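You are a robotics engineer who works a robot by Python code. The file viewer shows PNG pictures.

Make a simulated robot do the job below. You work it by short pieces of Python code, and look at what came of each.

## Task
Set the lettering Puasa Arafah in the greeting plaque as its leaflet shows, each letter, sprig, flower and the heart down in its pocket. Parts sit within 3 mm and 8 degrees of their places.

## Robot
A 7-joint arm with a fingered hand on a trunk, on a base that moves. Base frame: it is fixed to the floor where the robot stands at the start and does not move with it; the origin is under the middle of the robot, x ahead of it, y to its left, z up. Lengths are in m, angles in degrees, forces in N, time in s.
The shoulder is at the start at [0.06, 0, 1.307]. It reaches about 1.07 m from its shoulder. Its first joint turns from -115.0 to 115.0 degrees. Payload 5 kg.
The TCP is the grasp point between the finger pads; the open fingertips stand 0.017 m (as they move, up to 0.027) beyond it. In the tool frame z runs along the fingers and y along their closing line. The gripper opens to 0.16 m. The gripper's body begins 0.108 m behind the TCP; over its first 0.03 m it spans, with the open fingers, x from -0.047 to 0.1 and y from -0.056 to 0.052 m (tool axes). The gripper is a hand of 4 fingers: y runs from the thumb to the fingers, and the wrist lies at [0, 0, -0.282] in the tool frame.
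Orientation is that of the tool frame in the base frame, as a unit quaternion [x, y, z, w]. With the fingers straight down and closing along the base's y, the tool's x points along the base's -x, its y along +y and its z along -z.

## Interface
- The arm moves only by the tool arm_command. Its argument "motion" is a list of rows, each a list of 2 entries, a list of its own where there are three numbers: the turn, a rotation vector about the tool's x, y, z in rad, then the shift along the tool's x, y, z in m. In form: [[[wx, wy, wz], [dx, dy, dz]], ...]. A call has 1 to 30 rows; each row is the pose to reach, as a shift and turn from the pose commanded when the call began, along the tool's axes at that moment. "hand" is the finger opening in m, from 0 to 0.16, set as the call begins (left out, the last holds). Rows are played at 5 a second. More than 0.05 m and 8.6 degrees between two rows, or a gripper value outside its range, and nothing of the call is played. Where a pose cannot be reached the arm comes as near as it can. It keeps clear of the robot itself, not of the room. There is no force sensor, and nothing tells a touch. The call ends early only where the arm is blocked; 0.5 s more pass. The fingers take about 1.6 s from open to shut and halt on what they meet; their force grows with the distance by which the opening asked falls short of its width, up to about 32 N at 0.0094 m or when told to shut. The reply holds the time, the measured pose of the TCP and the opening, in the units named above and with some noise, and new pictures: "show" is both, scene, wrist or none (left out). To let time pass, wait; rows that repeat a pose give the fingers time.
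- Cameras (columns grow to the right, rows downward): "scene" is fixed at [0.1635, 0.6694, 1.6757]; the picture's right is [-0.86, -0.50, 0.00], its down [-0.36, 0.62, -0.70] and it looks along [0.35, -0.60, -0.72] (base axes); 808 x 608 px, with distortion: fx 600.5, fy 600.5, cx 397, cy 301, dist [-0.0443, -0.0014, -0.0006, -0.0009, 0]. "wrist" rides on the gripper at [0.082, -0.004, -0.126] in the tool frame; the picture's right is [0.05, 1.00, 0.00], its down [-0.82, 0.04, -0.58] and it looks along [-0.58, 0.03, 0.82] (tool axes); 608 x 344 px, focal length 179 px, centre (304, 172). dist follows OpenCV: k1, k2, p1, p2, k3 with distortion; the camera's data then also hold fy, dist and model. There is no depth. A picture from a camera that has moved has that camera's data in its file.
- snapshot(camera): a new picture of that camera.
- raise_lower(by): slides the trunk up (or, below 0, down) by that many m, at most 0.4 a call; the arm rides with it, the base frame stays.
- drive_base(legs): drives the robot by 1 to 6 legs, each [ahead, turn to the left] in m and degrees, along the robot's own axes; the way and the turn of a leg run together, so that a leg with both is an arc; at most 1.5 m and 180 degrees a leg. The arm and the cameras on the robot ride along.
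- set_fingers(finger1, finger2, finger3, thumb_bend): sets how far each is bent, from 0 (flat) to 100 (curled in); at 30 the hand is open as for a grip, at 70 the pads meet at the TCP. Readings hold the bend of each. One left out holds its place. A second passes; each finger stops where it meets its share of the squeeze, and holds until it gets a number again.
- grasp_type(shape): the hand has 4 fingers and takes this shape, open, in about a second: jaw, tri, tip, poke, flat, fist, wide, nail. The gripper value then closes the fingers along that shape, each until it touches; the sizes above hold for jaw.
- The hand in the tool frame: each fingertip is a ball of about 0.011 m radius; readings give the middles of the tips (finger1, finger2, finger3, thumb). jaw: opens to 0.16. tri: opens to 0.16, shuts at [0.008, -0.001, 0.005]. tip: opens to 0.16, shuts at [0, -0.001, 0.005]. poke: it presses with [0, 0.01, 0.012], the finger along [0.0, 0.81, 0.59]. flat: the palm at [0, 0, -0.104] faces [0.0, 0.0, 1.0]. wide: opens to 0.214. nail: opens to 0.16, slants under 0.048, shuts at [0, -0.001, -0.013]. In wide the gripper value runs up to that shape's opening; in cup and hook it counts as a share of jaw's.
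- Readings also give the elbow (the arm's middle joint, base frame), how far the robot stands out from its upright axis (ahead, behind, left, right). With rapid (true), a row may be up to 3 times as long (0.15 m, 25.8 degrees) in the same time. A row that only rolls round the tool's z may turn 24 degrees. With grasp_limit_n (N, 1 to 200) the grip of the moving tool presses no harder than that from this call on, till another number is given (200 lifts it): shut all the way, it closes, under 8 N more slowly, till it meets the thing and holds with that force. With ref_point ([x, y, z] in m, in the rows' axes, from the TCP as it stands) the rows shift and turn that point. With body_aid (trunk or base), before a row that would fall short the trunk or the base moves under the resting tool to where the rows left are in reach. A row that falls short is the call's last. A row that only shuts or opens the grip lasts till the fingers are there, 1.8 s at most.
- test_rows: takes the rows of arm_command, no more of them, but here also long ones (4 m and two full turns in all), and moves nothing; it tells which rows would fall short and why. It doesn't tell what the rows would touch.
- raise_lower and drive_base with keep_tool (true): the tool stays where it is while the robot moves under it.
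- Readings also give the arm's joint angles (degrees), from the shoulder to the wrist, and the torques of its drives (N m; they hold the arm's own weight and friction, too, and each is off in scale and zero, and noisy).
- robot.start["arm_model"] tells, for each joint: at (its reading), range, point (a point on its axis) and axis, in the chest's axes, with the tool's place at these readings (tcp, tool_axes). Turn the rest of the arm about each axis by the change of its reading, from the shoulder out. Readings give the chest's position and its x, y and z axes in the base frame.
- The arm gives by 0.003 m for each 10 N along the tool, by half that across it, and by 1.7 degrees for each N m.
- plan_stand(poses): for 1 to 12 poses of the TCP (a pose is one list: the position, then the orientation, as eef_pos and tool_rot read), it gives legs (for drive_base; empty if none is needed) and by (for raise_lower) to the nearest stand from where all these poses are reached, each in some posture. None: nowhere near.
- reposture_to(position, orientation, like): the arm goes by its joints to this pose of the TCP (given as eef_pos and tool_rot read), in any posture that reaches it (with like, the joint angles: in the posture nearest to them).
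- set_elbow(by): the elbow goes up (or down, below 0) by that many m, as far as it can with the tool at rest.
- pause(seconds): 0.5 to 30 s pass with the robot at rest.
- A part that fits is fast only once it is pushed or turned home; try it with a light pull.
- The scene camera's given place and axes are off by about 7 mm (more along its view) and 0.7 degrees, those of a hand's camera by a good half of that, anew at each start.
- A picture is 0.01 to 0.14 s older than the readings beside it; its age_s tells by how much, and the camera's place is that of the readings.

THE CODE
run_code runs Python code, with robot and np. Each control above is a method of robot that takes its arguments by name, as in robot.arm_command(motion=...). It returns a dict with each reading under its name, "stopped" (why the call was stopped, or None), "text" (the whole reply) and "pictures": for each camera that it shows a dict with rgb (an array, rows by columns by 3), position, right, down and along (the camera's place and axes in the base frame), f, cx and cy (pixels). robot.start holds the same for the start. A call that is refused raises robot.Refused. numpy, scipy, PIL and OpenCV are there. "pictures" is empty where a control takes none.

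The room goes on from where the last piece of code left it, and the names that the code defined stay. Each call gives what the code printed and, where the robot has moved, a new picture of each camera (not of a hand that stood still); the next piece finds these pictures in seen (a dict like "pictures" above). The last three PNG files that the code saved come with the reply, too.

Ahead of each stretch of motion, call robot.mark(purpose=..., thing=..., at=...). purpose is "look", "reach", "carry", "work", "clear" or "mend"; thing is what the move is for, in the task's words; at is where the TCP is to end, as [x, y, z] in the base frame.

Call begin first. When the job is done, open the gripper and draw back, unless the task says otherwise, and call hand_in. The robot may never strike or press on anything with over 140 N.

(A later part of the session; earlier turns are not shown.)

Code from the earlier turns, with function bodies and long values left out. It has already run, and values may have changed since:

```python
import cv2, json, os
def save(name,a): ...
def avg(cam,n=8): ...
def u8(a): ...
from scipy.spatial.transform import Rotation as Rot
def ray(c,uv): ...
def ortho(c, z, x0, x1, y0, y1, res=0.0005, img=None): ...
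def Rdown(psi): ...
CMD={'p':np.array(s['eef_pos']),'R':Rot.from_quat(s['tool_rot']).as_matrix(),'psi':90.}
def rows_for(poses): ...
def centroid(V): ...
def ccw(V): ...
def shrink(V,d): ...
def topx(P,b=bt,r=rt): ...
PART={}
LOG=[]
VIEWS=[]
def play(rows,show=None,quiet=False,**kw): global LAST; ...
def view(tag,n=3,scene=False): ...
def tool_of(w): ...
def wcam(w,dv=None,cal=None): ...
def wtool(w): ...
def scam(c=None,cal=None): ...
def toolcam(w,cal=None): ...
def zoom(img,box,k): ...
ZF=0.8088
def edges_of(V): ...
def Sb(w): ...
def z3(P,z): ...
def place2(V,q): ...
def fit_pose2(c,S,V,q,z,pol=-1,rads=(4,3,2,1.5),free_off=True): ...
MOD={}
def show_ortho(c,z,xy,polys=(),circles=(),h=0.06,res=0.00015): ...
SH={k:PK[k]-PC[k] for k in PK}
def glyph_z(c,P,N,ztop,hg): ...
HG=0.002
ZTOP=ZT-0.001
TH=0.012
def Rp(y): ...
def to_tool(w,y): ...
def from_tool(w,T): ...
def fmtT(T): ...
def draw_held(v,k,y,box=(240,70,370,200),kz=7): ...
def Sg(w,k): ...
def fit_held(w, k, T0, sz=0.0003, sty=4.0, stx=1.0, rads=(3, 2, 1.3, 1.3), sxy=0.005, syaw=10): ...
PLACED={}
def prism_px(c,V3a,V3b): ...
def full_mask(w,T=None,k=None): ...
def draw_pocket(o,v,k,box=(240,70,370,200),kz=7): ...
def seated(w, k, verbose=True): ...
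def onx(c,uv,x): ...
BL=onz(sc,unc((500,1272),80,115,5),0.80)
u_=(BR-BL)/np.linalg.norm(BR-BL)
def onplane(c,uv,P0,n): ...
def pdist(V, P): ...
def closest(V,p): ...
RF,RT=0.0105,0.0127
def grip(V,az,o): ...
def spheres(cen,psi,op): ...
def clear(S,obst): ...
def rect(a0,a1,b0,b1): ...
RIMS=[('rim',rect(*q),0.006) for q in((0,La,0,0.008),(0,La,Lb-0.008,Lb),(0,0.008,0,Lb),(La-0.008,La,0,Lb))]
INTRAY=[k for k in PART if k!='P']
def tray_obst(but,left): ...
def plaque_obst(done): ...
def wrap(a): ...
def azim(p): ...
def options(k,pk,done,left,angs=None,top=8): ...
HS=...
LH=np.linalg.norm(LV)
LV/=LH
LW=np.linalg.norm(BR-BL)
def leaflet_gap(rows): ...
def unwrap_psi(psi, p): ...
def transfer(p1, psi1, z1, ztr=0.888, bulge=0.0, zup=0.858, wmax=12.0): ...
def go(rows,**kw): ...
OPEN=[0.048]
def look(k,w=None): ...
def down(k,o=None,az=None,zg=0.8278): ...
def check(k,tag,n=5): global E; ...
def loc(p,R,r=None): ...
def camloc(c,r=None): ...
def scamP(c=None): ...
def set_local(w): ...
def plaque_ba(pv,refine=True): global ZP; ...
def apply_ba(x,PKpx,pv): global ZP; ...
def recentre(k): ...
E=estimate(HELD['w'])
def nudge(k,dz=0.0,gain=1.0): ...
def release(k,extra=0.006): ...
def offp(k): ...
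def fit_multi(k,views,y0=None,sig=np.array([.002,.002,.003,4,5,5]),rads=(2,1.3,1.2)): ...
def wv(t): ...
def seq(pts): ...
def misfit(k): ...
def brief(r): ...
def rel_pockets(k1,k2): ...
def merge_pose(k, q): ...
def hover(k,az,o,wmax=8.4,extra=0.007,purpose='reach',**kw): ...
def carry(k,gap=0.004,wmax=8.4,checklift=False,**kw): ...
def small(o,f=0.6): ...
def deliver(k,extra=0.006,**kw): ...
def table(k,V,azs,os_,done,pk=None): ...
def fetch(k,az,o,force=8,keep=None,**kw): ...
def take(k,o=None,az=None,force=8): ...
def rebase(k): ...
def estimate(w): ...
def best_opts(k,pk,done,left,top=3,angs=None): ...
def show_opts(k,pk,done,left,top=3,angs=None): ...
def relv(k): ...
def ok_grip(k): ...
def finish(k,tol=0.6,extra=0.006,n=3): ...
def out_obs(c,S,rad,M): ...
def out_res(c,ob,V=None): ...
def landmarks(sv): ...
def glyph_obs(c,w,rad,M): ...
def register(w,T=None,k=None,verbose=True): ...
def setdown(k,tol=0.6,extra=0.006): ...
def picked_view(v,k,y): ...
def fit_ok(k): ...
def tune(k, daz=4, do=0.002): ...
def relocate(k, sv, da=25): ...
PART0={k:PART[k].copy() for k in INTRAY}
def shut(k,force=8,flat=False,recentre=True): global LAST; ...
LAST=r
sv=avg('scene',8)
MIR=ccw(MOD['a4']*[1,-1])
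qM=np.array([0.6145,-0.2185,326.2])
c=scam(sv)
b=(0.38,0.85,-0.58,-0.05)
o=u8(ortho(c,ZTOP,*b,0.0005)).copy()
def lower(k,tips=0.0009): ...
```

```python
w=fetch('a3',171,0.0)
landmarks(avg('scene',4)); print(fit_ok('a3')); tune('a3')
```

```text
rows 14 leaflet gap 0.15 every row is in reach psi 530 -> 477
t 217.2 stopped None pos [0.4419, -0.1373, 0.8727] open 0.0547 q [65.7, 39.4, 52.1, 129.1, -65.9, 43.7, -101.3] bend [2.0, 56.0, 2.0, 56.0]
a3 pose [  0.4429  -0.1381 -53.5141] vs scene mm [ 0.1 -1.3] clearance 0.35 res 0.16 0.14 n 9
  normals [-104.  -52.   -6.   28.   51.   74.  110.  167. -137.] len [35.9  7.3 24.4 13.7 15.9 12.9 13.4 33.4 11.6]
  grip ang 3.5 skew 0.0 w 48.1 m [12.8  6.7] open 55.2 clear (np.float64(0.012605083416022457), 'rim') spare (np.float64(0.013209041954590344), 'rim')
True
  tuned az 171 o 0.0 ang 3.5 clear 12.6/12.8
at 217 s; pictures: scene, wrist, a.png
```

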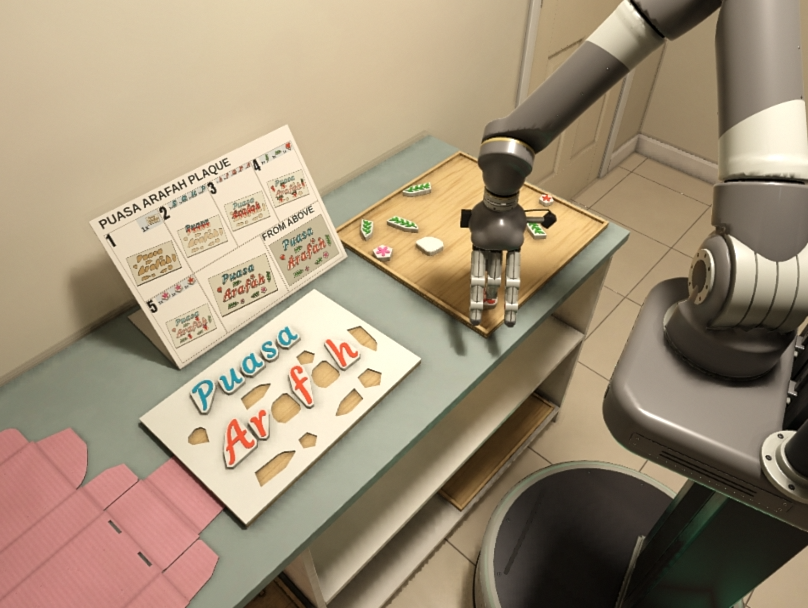

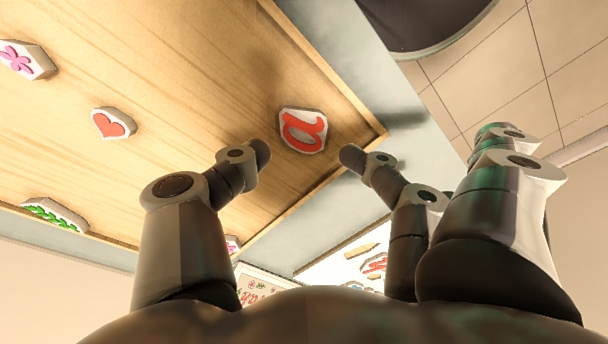

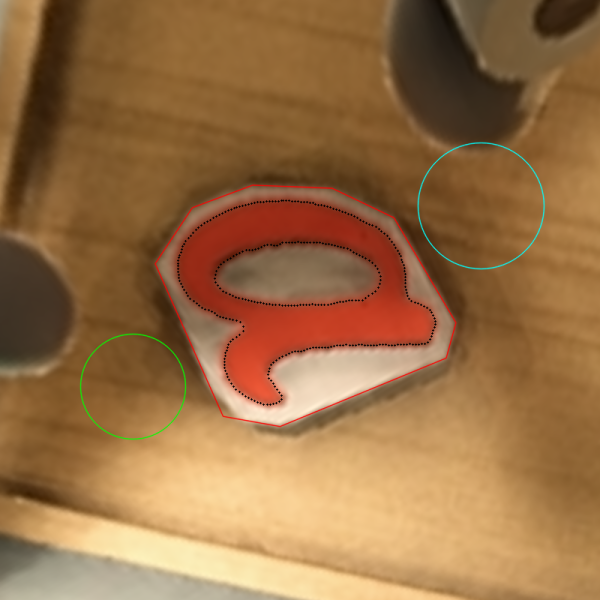

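```python
ok=take('a3',force=8); print(ok, ok and ok_grip('a3'), LAST['eef_pos'])
```

```text
grip ang 3.5 w 48.1 m [12.8  6.7]
t 218.5 stopped None pos [0.4429, -0.1376, 0.8271] open 0.0552 q [60.7, 44.7, 45.7, 128.2, -73.1, 39.7, -94.3] bend [2.0, 56.0, 2.0, 56.0]
  at grip in tool mm [0.42 0.59 5.35] yaw 98.87 tilt(x,y) [-0.12  0.16] moved mm [-0.01  0.12  0.16] 0.07 res 0.15 0.97
  pinch now: ang 3.7 skew 0.0 m [13.2  6.2], off-centre 0.1 mm
t 219.2 stopped None pos [0.4431, -0.1378, 0.8273] open 0.0449 q [60.7, 44.6, 45.6, 128.2, -73.2, 39.6, -94.1] bend [2.0, 59.0, 2.0, 59.0]
  shut: width 48.1 reads 0.0449 tips [-0.0001, 0.0324, 0.006] [0.0003, -0.0356, 0.0039] 
   d mm [ 0.2   0.24 -0.07] deg [-0.01  0.48  0.05] sd [0.13 0.05 0.22 0.38 0.29 0.19] res 0.15 ok 0.96
True True [0.4431, -0.1378, 0.8273]
at 219 s; pictures: scene, wrist, b.png
```

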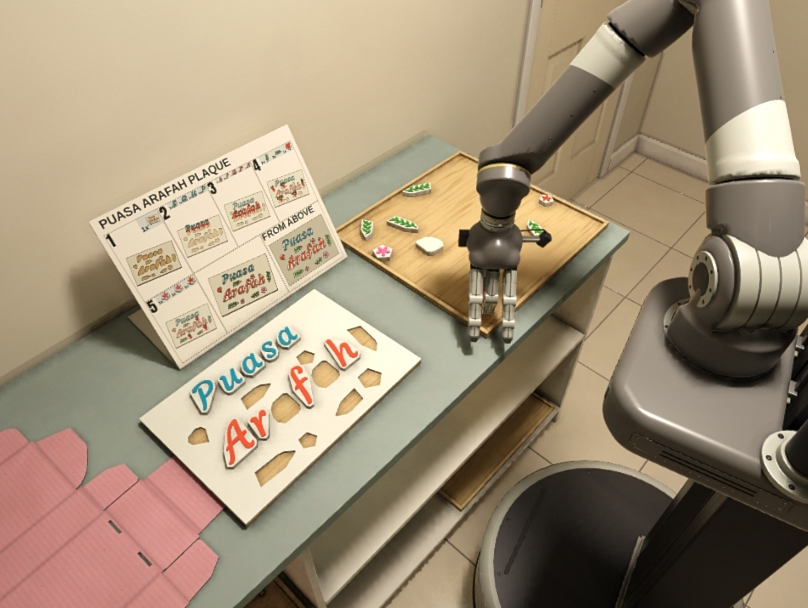

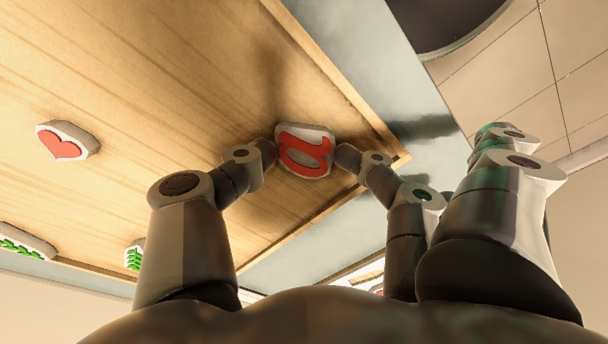

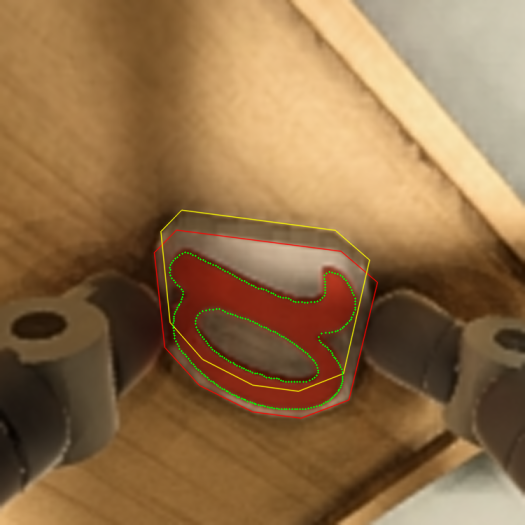

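```python
rebase('a3'); deliver('a3',extra=0.006)
```

```text
rebased 360 of 358 d mm [0.16 0.24 0.  ] deg [-0.    0.   -0.05] sd [0.03 0.04 0.01 0.01 0.01 0.14] res 0.16 ok 0.96
rows 21 leaflet gap 0.152 every row is in reach psi 477 -> 531
t 223.8 stopped None pos [0.6272, 0.2736, 0.8359] open 0.0424 q [6.6, 65.6, 51.8, 84.4, -75.8, 68.6, -130.1] bend [26.0, 59.0, 26.0, 59.0]
  reg [(461, 0.17), (144, 0.17), (810, 0.28)] tcp-cmd [ 1.21  0.26 -0.86]
  held d mm [-0.07 -0.22 -0.25] deg [-0.06 -0.03  0.08] sd [0.13 0.04 0.21 0.37 0.3  0.19] res 0.18 ok 0.94
  off mm [ 0.78 -0.17] yaw -0.08 tilt [-0.2 -0.2] bottom 4.77 tips 4.86
  off mm [-0.25  0.37] yaw -0.07 tilt [-0.1 -0.1] bottom 1.49 tips 1.55
  misfit 0.45
t 225.9 stopped None pos [0.6264, 0.2733, 0.8333] open 0.0564 q [6.6, 65.8, 51.6, 84.7, -75.9, 68.1, -129.7] bend [26.0, 56.0, 26.0, 56.0]
  seated? off mm [-0.31 -0.62] top over plaque 8.75 yaw -0.54 tilt [-0.2 -0.4] sd [0.04 0.15 0.26 0.18 0.31 0.37] 0.17 0.99
at 226 s; pictures: scene, wrist, a.png
```

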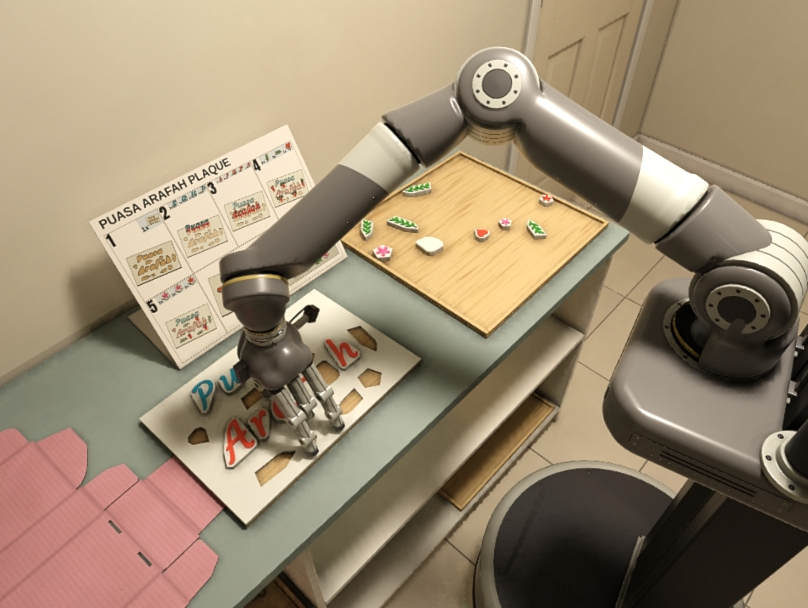

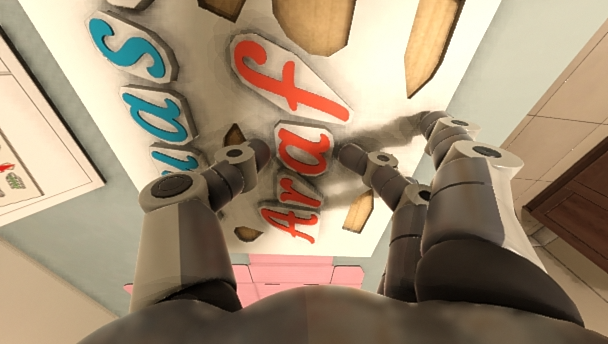

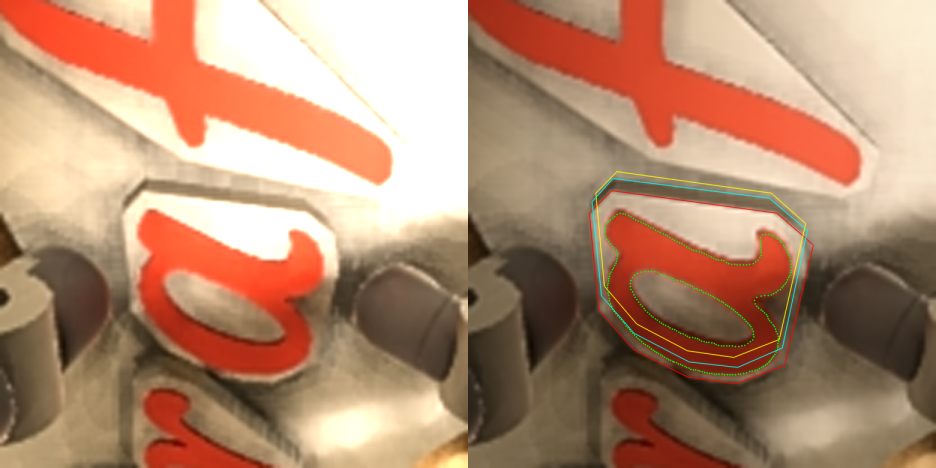

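```python
from scipy.spatial.transform import Slerp
def Rlean(psi,th,phi=0): return Rdown(psi)@Rot.from_euler('x',-phi,degrees=True).as_matrix()@Rot.from_euler('y',-th,degrees=True).as_matrix()
PIN=np.array([0,0,0.005])
def tcp(P,R): return (np.array(P)-R@PIN,R)
def testG(poses):
    idx=np.unique(np.linspace(0,len(poses)-1,min(len(poses),30)).round().astype(int))
    return robot.test_rows(motion=rows_for([poses[i] for i in idx]))['text'].split('\nfingertips')[0]
def stepsG(poses):
    P=[(CMD['p'],CMD['R'])]+list(poses)
    return max(np.linalg.norm(a[0]-b[0]) for a,b in zip(P,P[1:])),max(np.degrees(Rot.from_matrix(a[1].T@b[1]).magnitude()) for a,b in zip(P,P[1:]))
def playG(poses,quiet=False,**kw):
    global LAST
    for i in range(0,len(poses),30):
        ch=poses[i:i+30]; r=robot.arm_command(motion=rows_for(ch),**kw); R=ch[-1][1]
        CMD.update(p=np.array(ch[-1][0]).copy(),R=R.copy(),psi=CMD['psi']+wrap(np.degrees(np.arctan2(R[1,1],R[0,1]))-CMD['psi']))
        LAST=r; LOG.append(({k:v for k,v in r.items() if k!='pictures'},CMD['p'].copy(),CMD['psi']))
        if r['stopped']: print('STOPPED',r['text']); break
    if not quiet: brief(r); print('  err mm',((np.array(r['eef_pos'])-CMD['p'])*1e3).round(1),'deg',round(np.degrees((Rot.from_quat(r['tool_rot']).inv()*Rot.from_matrix(CMD['R'])).magnitude()),2))
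    return r
print([ (j['range']) for j in robot.start['arm_model']['joints']] if 'joints' in robot.start['arm_model'] else robot.start['arm_model'])
P0=np.array([0.6145,-0.2185,0.8215])
for psi in (525,345):
    s=1 if psi>400 else -1
    seq_=[tcp([0.627,0.273,0.885],Rdown(531)),tcp([0.62,0.0,0.89],Rlean((531+psi)/2,0)),tcp(P0+[0,0,0.06],Rlean(psi,10*s))]
    for th,dz in [(35,0.02),(35,0),(10,0.03),(-15,0.03),(-35,0.03),(-55,0.016),(-35,0.016),(-10,0.016),(15,0.016),(45,0.016),(20,0.025),(-10,0.02),(-35,0.003),(0,0.003)]:
        seq_.append(tcp(P0+[0,0,dz],Rlean(psi,th*s)))
    print(psi,testG(seq_))
```

```text
{'at': [55.74, 27.92, -34.29, 116.99, 10.61, 48.63, 152.62], 'range': [[-112.0, 112.0], [-18.0, 155.0], [-147.0, 147.0], [2.0, 147.0], [-164.0, 164.0], [-164.0, 164.0], [-172.0, 172.0]], 'point': [[0.06, 0.0001, -0.0999], [0.06, 0.0001, 0.0001], [0.0906, -0.0448, 0.1026], [0.1598, -0.186, 0.3266], [0.147, -0.2972, 0.257], [0.102, -0.4696, 0.0577], [0.102, -0.4696, -0.0123]], 'axis': [[0.0, -0.0001, -1.0], [0.8265, 0.563, 0.0], [0.2636, -0.3869, 0.8836], [0.9631, 0.0537, -0.2638], [-0.1683, -0.6447, -0.7457], [0.769, -0.3983, -0.4999], [0.0002, -0.0002, -1.0]], 'slides': [False, False, False, False, False, False, False], 'tcp': [0.102, -0.4696, -0.224], 'tool_axes': [[-1.0, 0.0, -0.0002], [0.0, 1.0, -0.0002], [0.0002, -0.0002, -1.0]]}
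525 would fall short: row 3, 4, 5, 6, 12, 13, 14, 15 (row 3: joint 7 at its end (1 is at the shoulder); short by 0.013 m and 1.0 degrees; another posture of the arm reaches the last pose; with body_aid the robot looks for a place from which the rows are in reach)
345 would fall short: row 3, 4, 5, 6, 7, 8, 9, 10, 11, 12, 13, 14, 15, 16, 17 (row 3: joint 7 at its end (1 is at the shoulder); short by 0.125 m and 152.0 degrees; another posture of the arm reaches the last pose; with body_aid the robot looks for a place from which the rows are in reach)
at 226 s; pictures: scene, wrist
```

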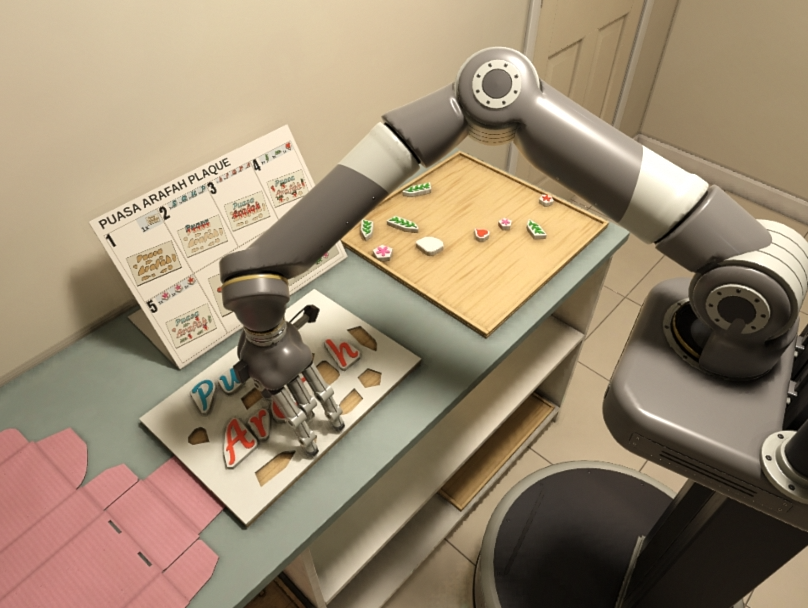

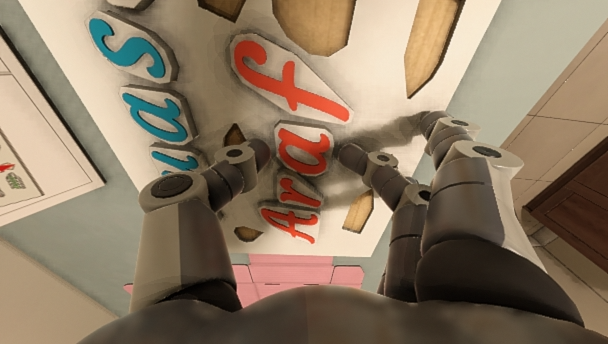

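```python
def rows_for(poses):
    out=[]; prev=np.zeros(3)
    for p,R in poses:
        rv=Rot.from_matrix(CMD['R'].T@R).as_rotvec(); m=np.linalg.norm(rv)
        if m>1e-6:
            alt=rv*(1-2*np.pi/m)
            if np.linalg.norm(alt-prev)<np.linalg.norm(rv-prev): rv=alt
        prev=rv; out.append([rv.tolist(),(CMD['R'].T@(np.array(p)-CMD['p'])).tolist()])
    return out
for psi in (510,517,345,337):
    s=1 if psi>400 else -1
    seq_=[tcp([0.627,0.273,0.885],Rdown(531)),tcp([0.62,0.0,0.89],Rlean((531+psi)/2,0)),tcp(P0+[0,0,0.06],Rlean(psi,0*s))]
    for th,dz in [(35,0.02),(35,0),(10,0.03),(-15,0.03),(-35,0.03),(-55,0.016),(-35,0.016),(-10,0.016),(15,0.016),(45,0.016),(20,0.025),(-10,0.02),(-35,0.003),(0,0.003)]:
        seq_.append(tcp(P0+[0,0,dz],Rlean(psi,th*s)))
    print(psi,testG(seq_))
```

```text
510 would fall short: row 13 (row 13: joint 7 at its end (1 is at the shoulder); short by 0.001 m and 8.0 degrees; another posture of the arm reaches the last pose; with body_aid the robot looks for a place from which the rows are in reach)
517 would fall short: row 4, 5, 6, 13, 14 (row 4: joint 7 at its end (1 is at the shoulder); short by 0.014 m and 12.0 degrees; another posture of the arm reaches the last pose; with body_aid the robot looks for a place from which the rows are in reach)
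345 every row is in reach
337 every row is in reach
at 226 s; pictures: scene, wrist
```

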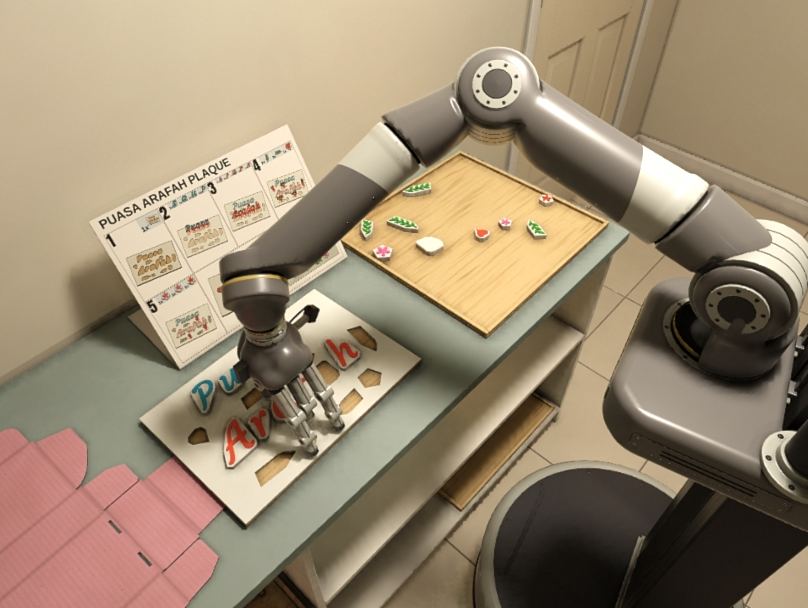

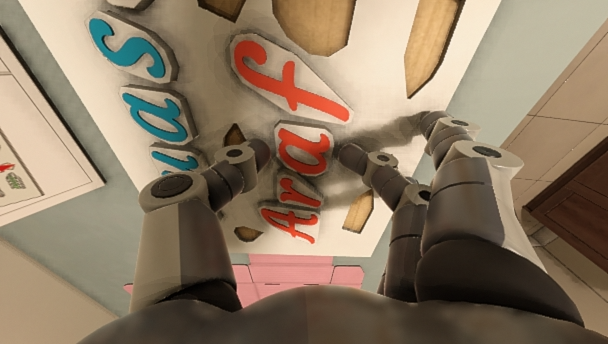

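```python
def gapG(poses):
    g=1
    for p,R in poses:
        P=HS[:,:3]@R.T+p-BL; X=np.clip(P@u_,0,LW)[:,None]*u_+np.clip(P@LV,0,LH)[:,None]*LV
        g=min(g,(np.linalg.norm(P-X,axis=1)-HS[:,3]).min())
    return g
rows=transfer(P0[:2]+0.012*np.array([np.cos(np.radians(245)),np.sin(np.radians(245))]),335,0.875,wmax=8.2,bulge=0.02)
n=len(rows); th=np.clip((np.arange(n)-(n-9))/8,0,1)*-12
poses=[(r[:3],Rlean(r[3],t)) for r,t in zip(rows,th)]
print(n,stepsG(poses),gapG(poses),testG(poses))
assert stepsG(poses)[1]<8.55 and gapG(poses)>0.01 and testG(poses).startswith('every')
robot.mark(purpose='mend',thing='red letter a, lying face down',at=[P0[0],P0[1],0.826])
r=playG(poses); CMD['psi']=335.
w=view('a4_fd_hover',n=6); c=wcam(w); sv=avg('scene',6)
Ma=ccw(MOD['a3']*[1,-1]); Ms=ccw(MOD['a4']*[1,-1])
for z in (ZTOP,ZTOP+HG):
    q,off,e,fr=fit_pose2(c,Sb(w),Ms,qM,z,rads=(4,3,2,1.5,1.5)); print(z,q,off,e,fr)
save('a.png',small(show_ortho(c,ZTOP+HG,q[:2],[(place2(Ms,q),(255,0,0)),(place2(SH['sp3'],PART['sp3']),(0,255,0))],h=0.08,res=0.0002)))
```

```text
33 (np.float64(0.019874757149397567), np.float64(7.067982293171822)) 0.06915105172313732 every row is in reach
t 233.4 stopped None pos [0.6098, -0.2285, 0.8732] open 0.0532 q [52.9, 50.9, 35.1, 92.4, -34.5, 52.7, -2.9] bend [2.0, 57.0, 2.0, 57.0]
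  err mm [ 0.4  0.9 -1.8] deg 0.18
0.8211521022631019 [  0.61518954  -0.21991585 325.96696695] 9.589315598186781e-05 0.24242974658467067 0.9748427672955975
0.8231521022631019 [  0.61527477  -0.21953443 326.02302875] -0.0001462131950771174 0.225743345747139 0.949685534591195
at 233 s; pictures: scene, wrist, a.png
```

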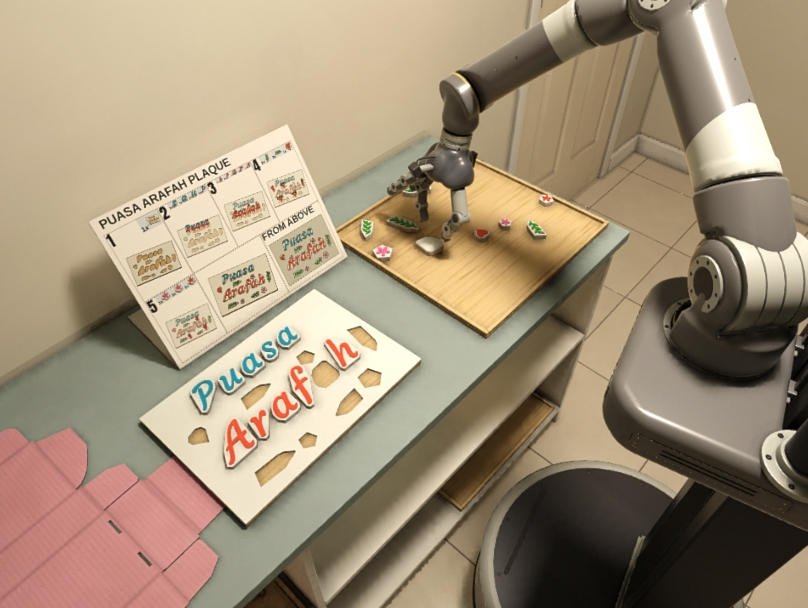

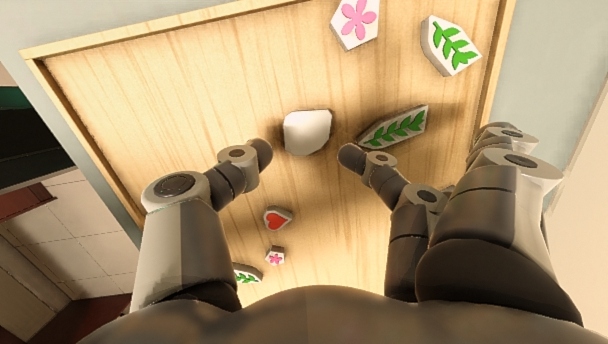

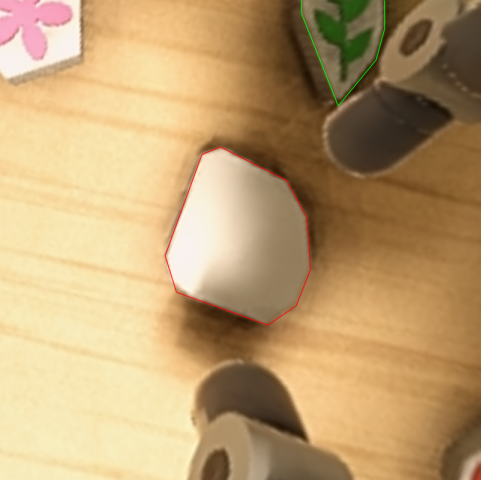

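```python
ct=toolcam(w)
save('a.png',zoom(w['rgb']*1.3,(200,90,480,250),4))
for uv in [(379,159),(237,153),(426,194),(174,186),(512,133),(520,160)]:
    print(uv,[onx(ct,np.array([uv],float),x)[0].round(4) for x in (0.012,0.014,0.042)])
qD=np.array([0.61523,-0.21975,326.0]); WD=place2(Ms,qD)
V=shrink(SH['sp3'],0.0003); q3,off,e,fr=fit_pose2(c,Sb(w),V,PART['sp3'],ZTOP,rads=(3,2,1.5,1.5)); print(q3,PART['sp3'],off,e,fr)
t_,n_,L_=edges_of(WD); print(np.degrees(np.arctan2(n_[:,1],n_[:,0])).round(1),(L_*1e3).round(1)); 
iS=L_.argmax(); nS=n_[iS]; hgt=lambda p:(WD[iS]-p)@nS
print('heights',[round(hgt(p)*1e3,1) for p in WD],'com',hgt(centroid(WD)[0]))
for psi in (332,335,338,340):
    for o in (-0.004,-0.002,0,0.002):
        g=grip(WD-qD[:2],psi,o); d=np.array([np.cos(np.radians(psi)),np.sin(np.radians(psi))]); cen=g['cen']+qD[:2]
        print(psi,o,'ang %.1f w %.1f m %s H %.1f Hf %.1f Ht %.1f'%(g['ang'],g['w']*1e3,np.round(np.array(g['m'])*1e3,1),hgt(cen)*1e3,hgt(cen+d*(g['w']/2+RF))*1e3,hgt(cen-d*(g['w']/2+RT))*1e3))
```

```text
(379, 159) [array([ 0.012 , -0.0681, -0.1873]), array([ 0.014 , -0.0661, -0.1853]), array([ 0.042 , -0.0381, -0.1573])]
(237, 153) [array([ 0.012 , -0.0681, -0.1873]), array([ 0.014 , -0.0661, -0.1853]), array([ 0.042 , -0.0381, -0.1573])]
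(426, 194) [array([ 0.012 , -0.0681, -0.1873]), array([ 0.014 , -0.0661, -0.1853]), array([ 0.042 , -0.0381, -0.1573])]
(174, 186) [array([ 0.012 , -0.0681, -0.1873]), array([ 0.014 , -0.0661, -0.1853]), array([ 0.042 , -0.0381, -0.1573])]
(512, 133) [array([ 0.012 , -0.0681, -0.1873]), array([ 0.014 , -0.0661, -0.1853]), array([ 0.042 , -0.0381, -0.1573])]
(520, 160) [array([ 0.012 , -0.0681, -0.1873]), array([ 0.014 , -0.0661, -0.1853]), array([ 0.042 , -0.0381, -0.1573])]
[  0.7038712   -0.25425616 -75.8656274 ] [  0.70317403  -0.25382616 -76.        ] 1.0743232439148916e-05 0.17403694238628165 1.0
[ -85.9  -61.7  -26.9   22.5   70.   107.2  160.2 -145.6 -111.6] [17.2 14.1 24.9  6.6 35.9 12.8 32.4 11.4 13.1]
heights [np.float64(47.1), np.float64(40.1), np.float64(29.6), np.float64(4.9), np.float64(0.0), np.float64(0.0), np.float64(7.7), np.float64(40.1), np.float64(46.8)] com 0.021809959602765848
332 -0.004 ang 10.5 w 48.0 m [ 0.2 13. ] H 25.9 Hf 30.6 Ht 20.8
332 -0.002 ang 10.5 w 48.3 m [ 2.2 11. ] H 23.9 Hf 28.7 Ht 18.8
332 0 ang 10.5 w 48.5 m [4.2 9. ] H 21.9 Hf 26.7 Ht 16.7
332 0.002 ang 10.5 w 48.8 m [6.2 6.9] H 19.9 Hf 24.7 Ht 14.7
335 -0.004 ang 6.1 w 47.8 m [ 2.  14.9] H 25.8 Hf 28.8 Ht 22.7
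335 -0.002 ang 6.1 w 48.1 m [ 4.  12.9] H 23.8 Hf 26.8 Ht 20.7
335 0 ang 6.1 w 48.3 m [ 6.  10.9] H 21.8 Hf 24.8 Ht 18.6
335 0.002 ang 6.1 w 48.6 m [8.  8.9] H 19.8 Hf 22.9 Ht 16.6
338 -0.004 ang 5.4 w 47.8 m [ 3.9 15.6] H 25.8 Hf 27.0 Ht 24.6
338 -0.002 ang 5.4 w 48.1 m [ 5.9 14.8] H 23.8 Hf 25.0 Ht 22.6
338 0 ang 5.4 w 48.3 m [ 7.9 12.8] H 21.8 Hf 23.0 Ht 20.5
338 0.002 ang 5.4 w 48.5 m [ 9.9 10.8] H 19.8 Hf 21.0 Ht 18.5
340 -0.004 ang 8.4 w 47.9 m [ 5.1 14.4] H 25.8 Hf 25.8 Ht 25.8
340 -0.002 ang 8.4 w 48.1 m [ 7.1 16. ] H 23.8 Hf 23.8 Ht 23.8
340 0 ang 8.4 w 48.4 m [ 9.1 14. ] H 21.8 Hf 21.8 Ht 21.8
340 0.002 ang 8.4 w 48.6 m [11.1 12. ] H 19.8 Hf 19.8 Ht 19.8
at 233 s; pictures: a.png
```

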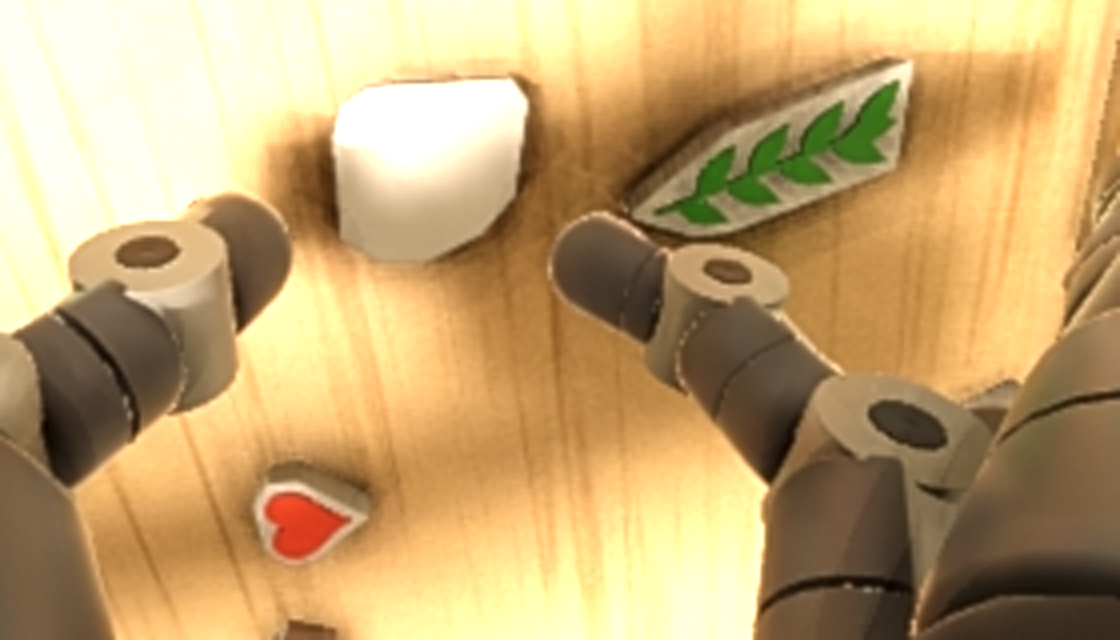

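```python
def hitx(uv,x):
    d=np.ravel(ray(ct,np.array(uv,float))); o=np.array(ct['position']); return o+d*(x-o[0])/d[0]
for nm,uv in [('f2 disc',(382,157.5)),('f2 L',(366.5,157)),('f2 R',(397,160)),('th disc',(237,153)),('th L',(217.5,155)),('th R',(256.5,153)),('f2 mid',(427,196))]:
    print(nm,hitx(uv,0.012).round(4))
print(LAST['fingertips'])
def handpts(op):
    # spheres (x,y,z,r) in the tool frame: both pinch fingers with their knuckle drums, and the idle fingers
    S=[]
    for a in np.linspace(0,1,6):
        S.append([0,op/2+RF+0.0205*a,0.006-0.025*a,RF]); S.append([0,-op/2-RT-0.008*a,0.004-0.024*a,RT])
    for sx in(-1,1):
        for an in np.arange(0,360,20):
            cs,sn=np.cos(np.radians(an)),np.sin(np.radians(an))
            S.append([sx*0.0125,op/2+RF+0.0205+0.0125*cs,-0.019+0.0125*sn,0]); S.append([sx*0.0145,-op/2-RT-0.008+0.0145*cs,-0.02+0.0145*sn,0])
    return np.array(S)
def clearG(pose,S,obst):
    p,R=pose; P=S[:,:3]@R.T+p-[0,0,ZF]; return clear(np.c_[P,S[:,3]],obst),(P[:,2]-S[:,3]).min()
PART['sp3']=q3.copy()
obst=RIMS+[(k,place2(shrink(SH[k],0.0003),PART[k]),0.013) for k in INTRAY if k!='a4']
FLAT=np.array([[s*0.03,0.1245,-0.0152,RF] for s in(1,-1)]); CURL=np.array([[s*0.03,0.095,0.0045,RF] for s in(1,-1)])
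for psi,o in ((332,-0.001),(335,-0.002),(335,-0.003),(338,-0.003),(340,-0.004)):
    g=grip(WD-qD[:2],psi,o); cen=g['cen']+qD[:2]
    for th in (-35,-38):
        pose=tcp([*cen,ZF+0.0124],Rlean(psi,th,0.5))
        print(psi,o,th,clearG(pose,handpts(0.0535),obst),clearG(pose,FLAT,obst))
```

```text
f2 disc [ 0.012   0.0538 -0.0159]
f2 L [ 0.012   0.0427 -0.016 ]
f2 R [ 0.012   0.0634 -0.0186]
th disc [ 0.012  -0.0472 -0.0171]
th L [ 0.012  -0.059  -0.0207]
th R [ 0.012  -0.0342 -0.0161]
f2 mid [ 0.012   0.0638 -0.0547]
[[0.0292, 0.1245, -0.0154], [-0.0002, 0.0364, 0.0069], [-0.0298, 0.1236, -0.0146], [0.0, -0.0389, 0.0038]]
332 -0.001 -35 ((np.float64(0.002172110098122189), 'sp3'), np.float64(0.00017485902807827872)) ((np.float64(0.023739798475488356), 'sp3'), np.float64(0.002326057020492109))
332 -0.001 -38 ((np.float64(0.0019776613794439835), 'sp3'), np.float64(0.00014371892316094106)) ((np.float64(0.02441644453450021), 'sp3'), np.float64(0.00043452380600323727))
335 -0.002 -35 ((np.float64(0.0020360559390061317), 'sp3'), np.float64(0.00017485902807827872)) ((np.float64(0.02373933279956527), 'sp3'), np.float64(0.002326057020492109))
335 -0.002 -38 ((np.float64(0.0017550105496989647), 'sp3'), np.float64(0.00014371892316094106)) ((np.float64(0.024372805775393545), 'sp3'), np.float64(0.00043452380600323727))
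335 -0.003 -35 ((np.float64(0.0018098114513510014), 'sp3'), np.float64(0.00017485902807827872)) ((np.float64(0.02373933279956527), 'sp3'), np.float64(0.002326057020492109))
335 -0.003 -38 ((np.float64(0.0015804495634460219), 'sp3'), np.float64(0.00014371892316094106)) ((np.float64(0.024372805775393545), 'sp3'), np.float64(0.00043452380600323727))
338 -0.003 -35 ((np.float64(0.0021170907509509233), 'sp3'), np.float64(0.00017485902807827872)) ((np.float64(0.023739337076995055), 'sp3'), np.float64(0.002326057020492109))
338 -0.003 -38 ((np.float64(0.0016272715162712545), 'sp3'), np.float64(0.00014371892316094106)) ((np.float64(0.024372805775393545), 'sp3'), np.float64(0.00043452380600323727))
340 -0.004 -35 ((np.float64(0.002146854089756116), 'sp3'), np.float64(0.00017485902807827872)) ((np.float64(0.022138820429308828), 'sp3'), np.float64(0.002326057020492109))
340 -0.004 -38 ((np.float64(0.0016138841650405484), 'sp3'), np.float64(0.00014371892316094106)) ((np.float64(0.02206575093203296), 'sp3'), np.float64(0.00043452380600323727))
at 233 s; pictures: none, as the robot has not moved
```

```python
PSI0,TH1,PH0=334.,-36.,0.5
gD=grip(WD-qD[:2],PSI0,-0.0018); cenD=gD['cen']+qD[:2]; print(gD)
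off0=(wtool(w)[0]-w['cmd'][0]); print('offset',off0*1e3)
Pn=CMD['p']+CMD['R']@PIN; Pt=np.r_[cenD-0.7*off0[:2],ZF+0.0124+0.005]
poses=[]
for a,z in ((0.15,0.868),(0.42,0.862),(0.72,0.854),(0.93,0.845),(1,0.836),(1,0.829),(1,Pt[2])):
    P=Pn+(Pt-Pn)*a; P[2]=z; poses.append(tcp(P,Rlean(335+(PSI0-335)*a,-12+(TH1+12)*a,PH0*a)))
print(stepsG(poses),testG(poses),[round(clearG(p,handpts(0.054),obst+[('a4',WD,0.0142)])[0][0]*1e3,1) for p in poses])
r=playG(poses)
w2=view('a4_fd_near',n=6); c=wcam(w2)
for z in (ZTOP,ZTOP+HG):
    q,off,e,fr=fit_pose2(c,Sb(w2),Ms,qD,z,rads=(3,2,1.5,1.5)); print(z,q,off,e,fr)
print('tcp est-cmd',(wtool(w2)[0]-w2['cmd'][0])*1e3,(tool_of(w2)[0]-w2['cmd'][0])*1e3)
save('a.png',zoom(w2['rgb']*1.3,(220,70,420,200),5))
```

```text
{'az': 334.0, 'o': -0.0018, 'ang': np.float64(7.588019459768046), 'skew': np.float64(1.4173698844495142), 'w': np.float64(0.04819999999999833), 'cen': array([-0.00024979, -0.00188085]), 'm': (np.float64(0.003608511706793463), np.float64(0.012049691929185334))}
offset [ 0.22433752  0.98565211 -0.68143478]
(np.float64(0.009321033194974963), np.float64(7.206307199753865)) every row is in reach [np.float64(35.5), np.float64(29.9), np.float64(22.7), np.float64(14.9), np.float64(8.0), np.float64(4.2), np.float64(3.3)]
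t 235.1 stopped None pos [0.6139, -0.2257, 0.8295] open 0.0532 q [69.0, 68.3, 47.0, 87.5, -25.8, 53.1, -21.9] bend [2.0, 57.0, 2.0, 57.0]
  err mm [ 0.4 -0.8 -0.6] deg 0.15
0.8211521022631019 [  0.61561619  -0.22027766 326.05733583] 0.0002631936964394654 0.17084454862956264 0.9811320754716981
0.8231521022631019 [  0.61544787  -0.22045249 326.07957458] -5.0100640590212526e-05 0.18439343163011931 0.9811320754716981
tcp est-cmd [ 0.8052123  -0.72009228 -0.16410017] [ 2.01874148 -1.40710039  0.07159336]
at 235 s; pictures: scene, wrist, a.png
```

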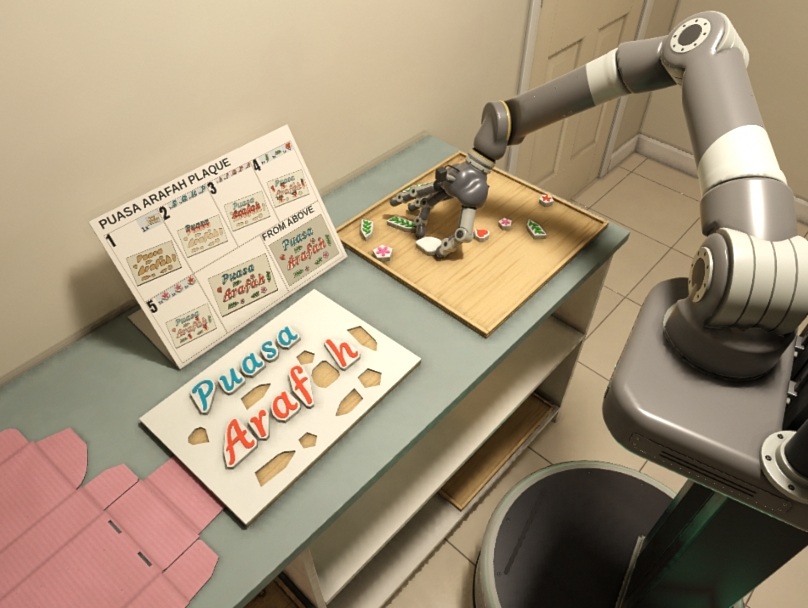

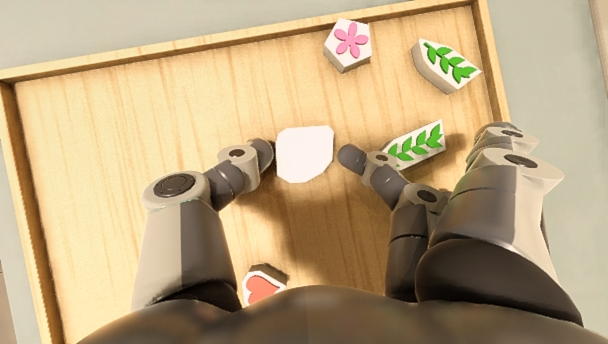

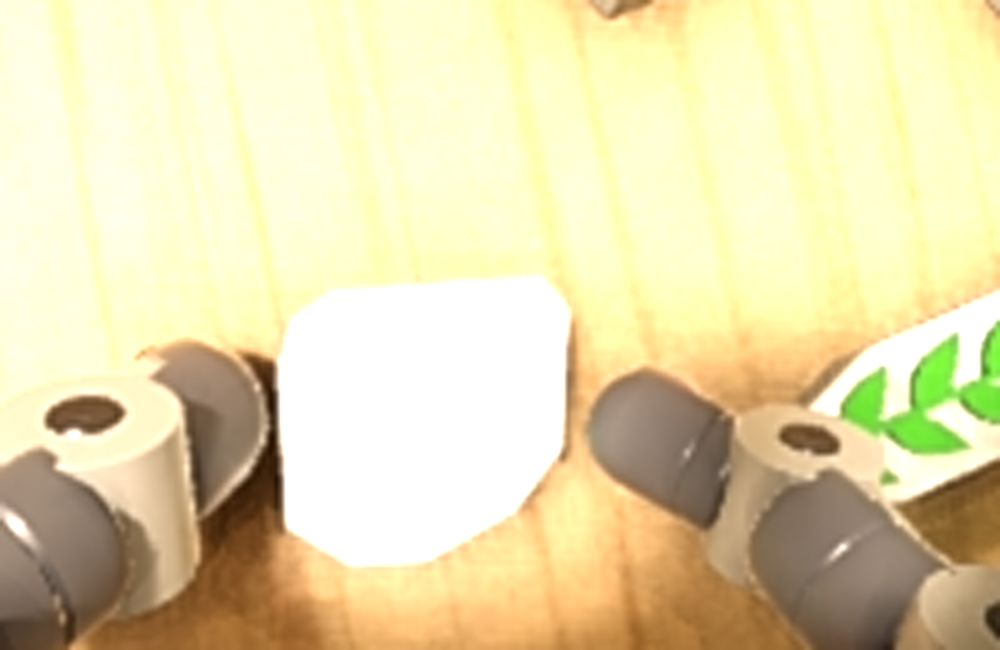

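```python
qD=np.array([0.6155,-0.2204,326.07]); WD=place2(Ms,qD); t_,n_,L_=edges_of(WD); iS=L_.argmax(); nS=n_[iS]
gD=grip(WD-qD[:2],PSI0,-0.0018); cenD=gD['cen']+qD[:2]
pe,Re=wtool(w2); Pe=pe+Re@PIN; d=np.r_[cenD+0.0005*np.array([np.cos(np.radians(PSI0)),np.sin(np.radians(PSI0))]),ZF+0.0124]-Pe; print(d*1e3)
p,R=CMD['p'].copy(),CMD['R'].copy()
r=playG([(p+d*[1,1,0.7],R),(p+d,R)])
w3=view('a4_fd_down',n=4); c=wcam(w3); q,off,e,fr=fit_pose2(c,Sb(w3),Ms,qD,ZTOP+HG*0.8,rads=(3,2,1.5,1.5)); pe,Re=wtool(w3); Pe=pe+Re@PIN
W3=place2(Ms,q); g3=grip(W3-Pe[:2],PSI0,0); print(q,off,'pinch z',Pe[2]-ZF,g3)
assert g3['m'][0]>0.002 and np.linalg.norm(g3['cen'])<0.002
OPEN[0]=0.043; r=playG([(CMD['p'],CMD['R'])],hand=0.043,grasp_limit_n=8)
print(r['fingertips'])
w4=view('a4_fd_shut',n=4); c=wcam(w4); q4,off,e,fr=fit_pose2(c,Sb(w4),Ms,q,ZTOP+HG*0.8,rads=(3,2,1.5,1.5)); print(q4,off,e,fr)
save('a.png',zoom(w4['rgb'],(220,70,420,200),5))
```

```text
[ 0.08075378  0.53279358 -4.83804751]
t 235.7 stopped None pos [0.6148, -0.2238, 0.8267] open 0.0533 q [68.8, 68.6, 46.8, 87.2, -25.8, 53.2, -21.8] bend [2.0, 57.0, 2.0, 57.0]
  err mm [1.2 0.6 1.5] deg 0.24
[  0.614938    -0.21987687 326.24608559] -0.0001956465603618313 pinch z 0.013726156858019145 {'az': 334.0, 'o': 0, 'ang': np.float64(7.93729079567525), 'skew': np.float64(1.5205556273087684), 'w': np.float64(0.04819999999999833), 'cen': array([-0.00062916,  0.00030686]), 'm': (np.float64(0.004189545693350713), np.float64(0.01116559643061726))}
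t 236.8 stopped None pos [0.6147, -0.2237, 0.8265] open 0.0464 q [68.7, 68.6, 46.8, 87.2, -25.8, 53.1, -21.8] bend [12.0, 61.0, 9.0, 57.0]
  err mm [1.1 0.7 1.3] deg 0.2
[[0.0302, 0.1122, -0.0062], [0.0003, 0.0289, 0.0054], [-0.0298, 0.1177, -0.0091], [-0.0003, -0.0376, 0.0045]]
[  0.61303007  -0.21937301 325.8794462 ] -0.00017036119150906832 0.226127705918604 0.8742138364779874
at 237 s; pictures: scene, wrist, a.png
```

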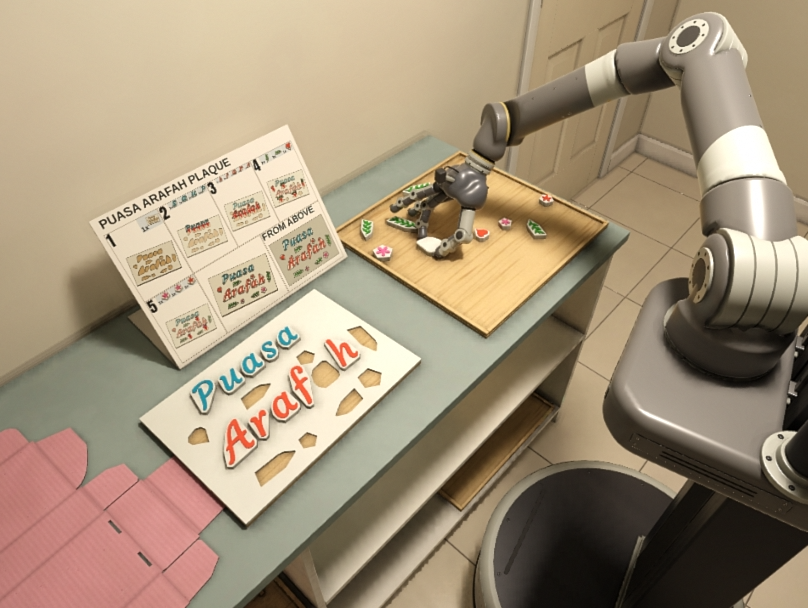

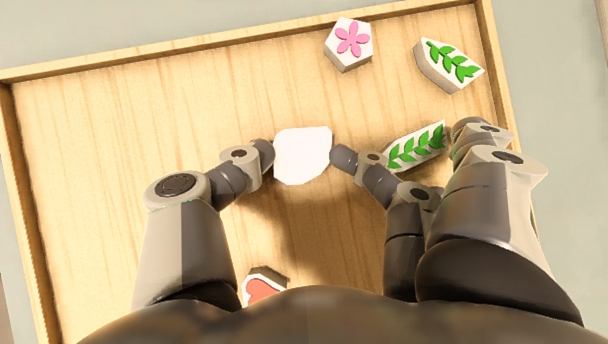

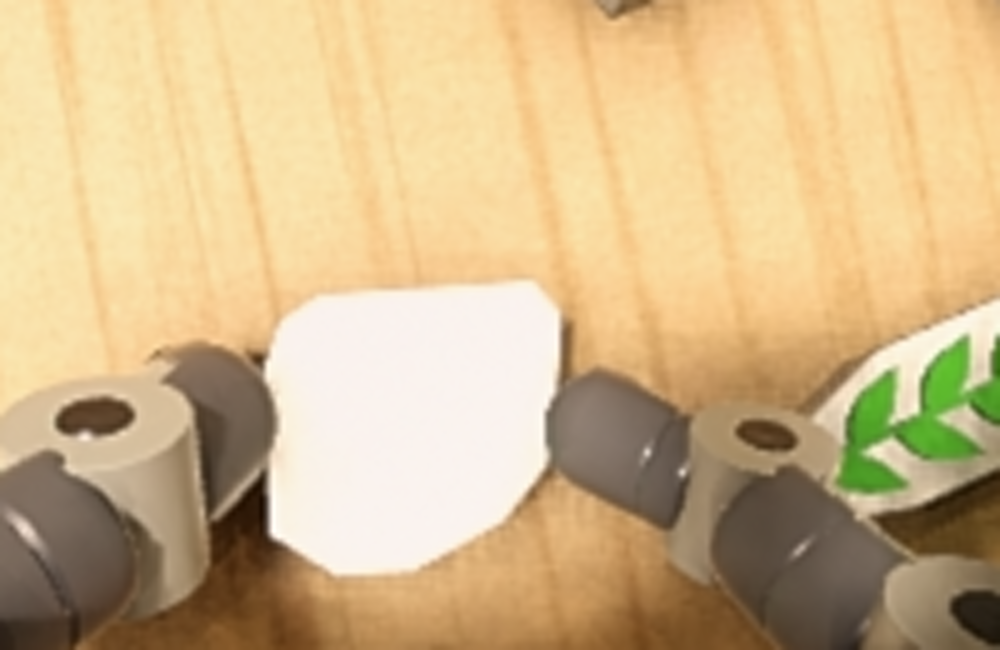

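```python
pe,Re=wtool(w4); ZB=ZTOP+HG*0.8
PB=np.vstack([z3(place2(Ms,q4),ZB),z3(place2(Ms,q4),ZB-TH)])       # body corners in the world
PT_=(PB-pe)@Re                                                       # in the tool frame
Wq=place2(Ms,q4); t_,n_,L_=edges_of(Wq); iS=L_.argmax(); nS=np.r_[n_[iS],0]
ax=np.cross(nS,[0,0,-1]); Q=Rot.from_rotvec(ax*np.pi/2).as_matrix()
Rz=lambda a:Rot.from_euler('z',a,degrees=True).as_matrix()
print('rims',[(np.round(V,3).tolist(),h) for n,V,h in RIMS])
R0=CMD['R'].copy(); Pp0=CMD['p']+R0@PIN
def stand_pose(xy,yaw,gap):
    R=Rz(yaw)@Q@R0; low=((PT_-PIN)@R.T)[:,2].min(); return tcp([*xy,ZF+gap-low],R)
CAMB=np.array([[x,y,z,0] for x in(0.1,) for y in(-0.056,-0.02,0.02,0.052) for z in(-0.108,-0.138)]+[[-0.06,0,-0.13,0.022],[0.047,0,-0.108,0],[-0.047,0,-0.108,0]])
YAW=48; SXY=np.array([0.555,-0.142]); ps=stand_pose(SXY,YAW,0)
print('H',(ps[0]+ps[1]@PIN)[2]-ZF,'y axis',ps[1][:,1].round(3),'z',ps[1][:,2].round(3))
b=(0.40,0.80,-0.30,0.12); o=u8(ortho(scam(sv),ZF,*b,0.0005)).copy()
for S,col in ((CAMB,(0,0,255)),(CURL,(255,0,0)),(FLAT,(255,128,0)),(np.c_[PT_,np.zeros(len(PT_))],(0,160,0))):
    P=S[:,:3]@ps[1].T+ps[0]; print(np.round((P[:,2]-S[:,3]-ZF)*1e3,1))
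    for p_,r_ in zip(topx(P[:,:2],b,0.0005),S[:,3]): cv2.circle(o,tuple(int(t) for t in p_),max(2,int(r_/0.0005)),col,2)
save('a.png',o)
```

```text
rims [([[0.304, -0.502], [0.731, -0.596], [0.733, -0.588], [0.306, -0.494]], 0.006), ([[0.401, -0.063], [0.828, -0.157], [0.83, -0.149], [0.403, -0.055]], 0.006), ([[0.304, -0.502], [0.312, -0.503], [0.411, -0.056], [0.403, -0.055]], 0.006), ([[0.723, -0.594], [0.731, -0.596], [0.83, -0.149], [0.822, -0.147]], 0.006)]
H 0.02280805692656729 y axis [0.875 0.472 0.102] z [ 0.437 -0.684 -0.584]
[  2.6  20.1   6.2  23.8  10.3  27.8  13.6  31.1 128.   51.  126.7]
[-1.9 46.4]
[12.6 61. ]
[47.2 40.1 29.6  4.9  0.   0.   7.7 40.1 46.8 47.2 40.1 29.6  4.9  0.   0.   7.7 40.1 46.8]
at 237 s; pictures: a.png
```

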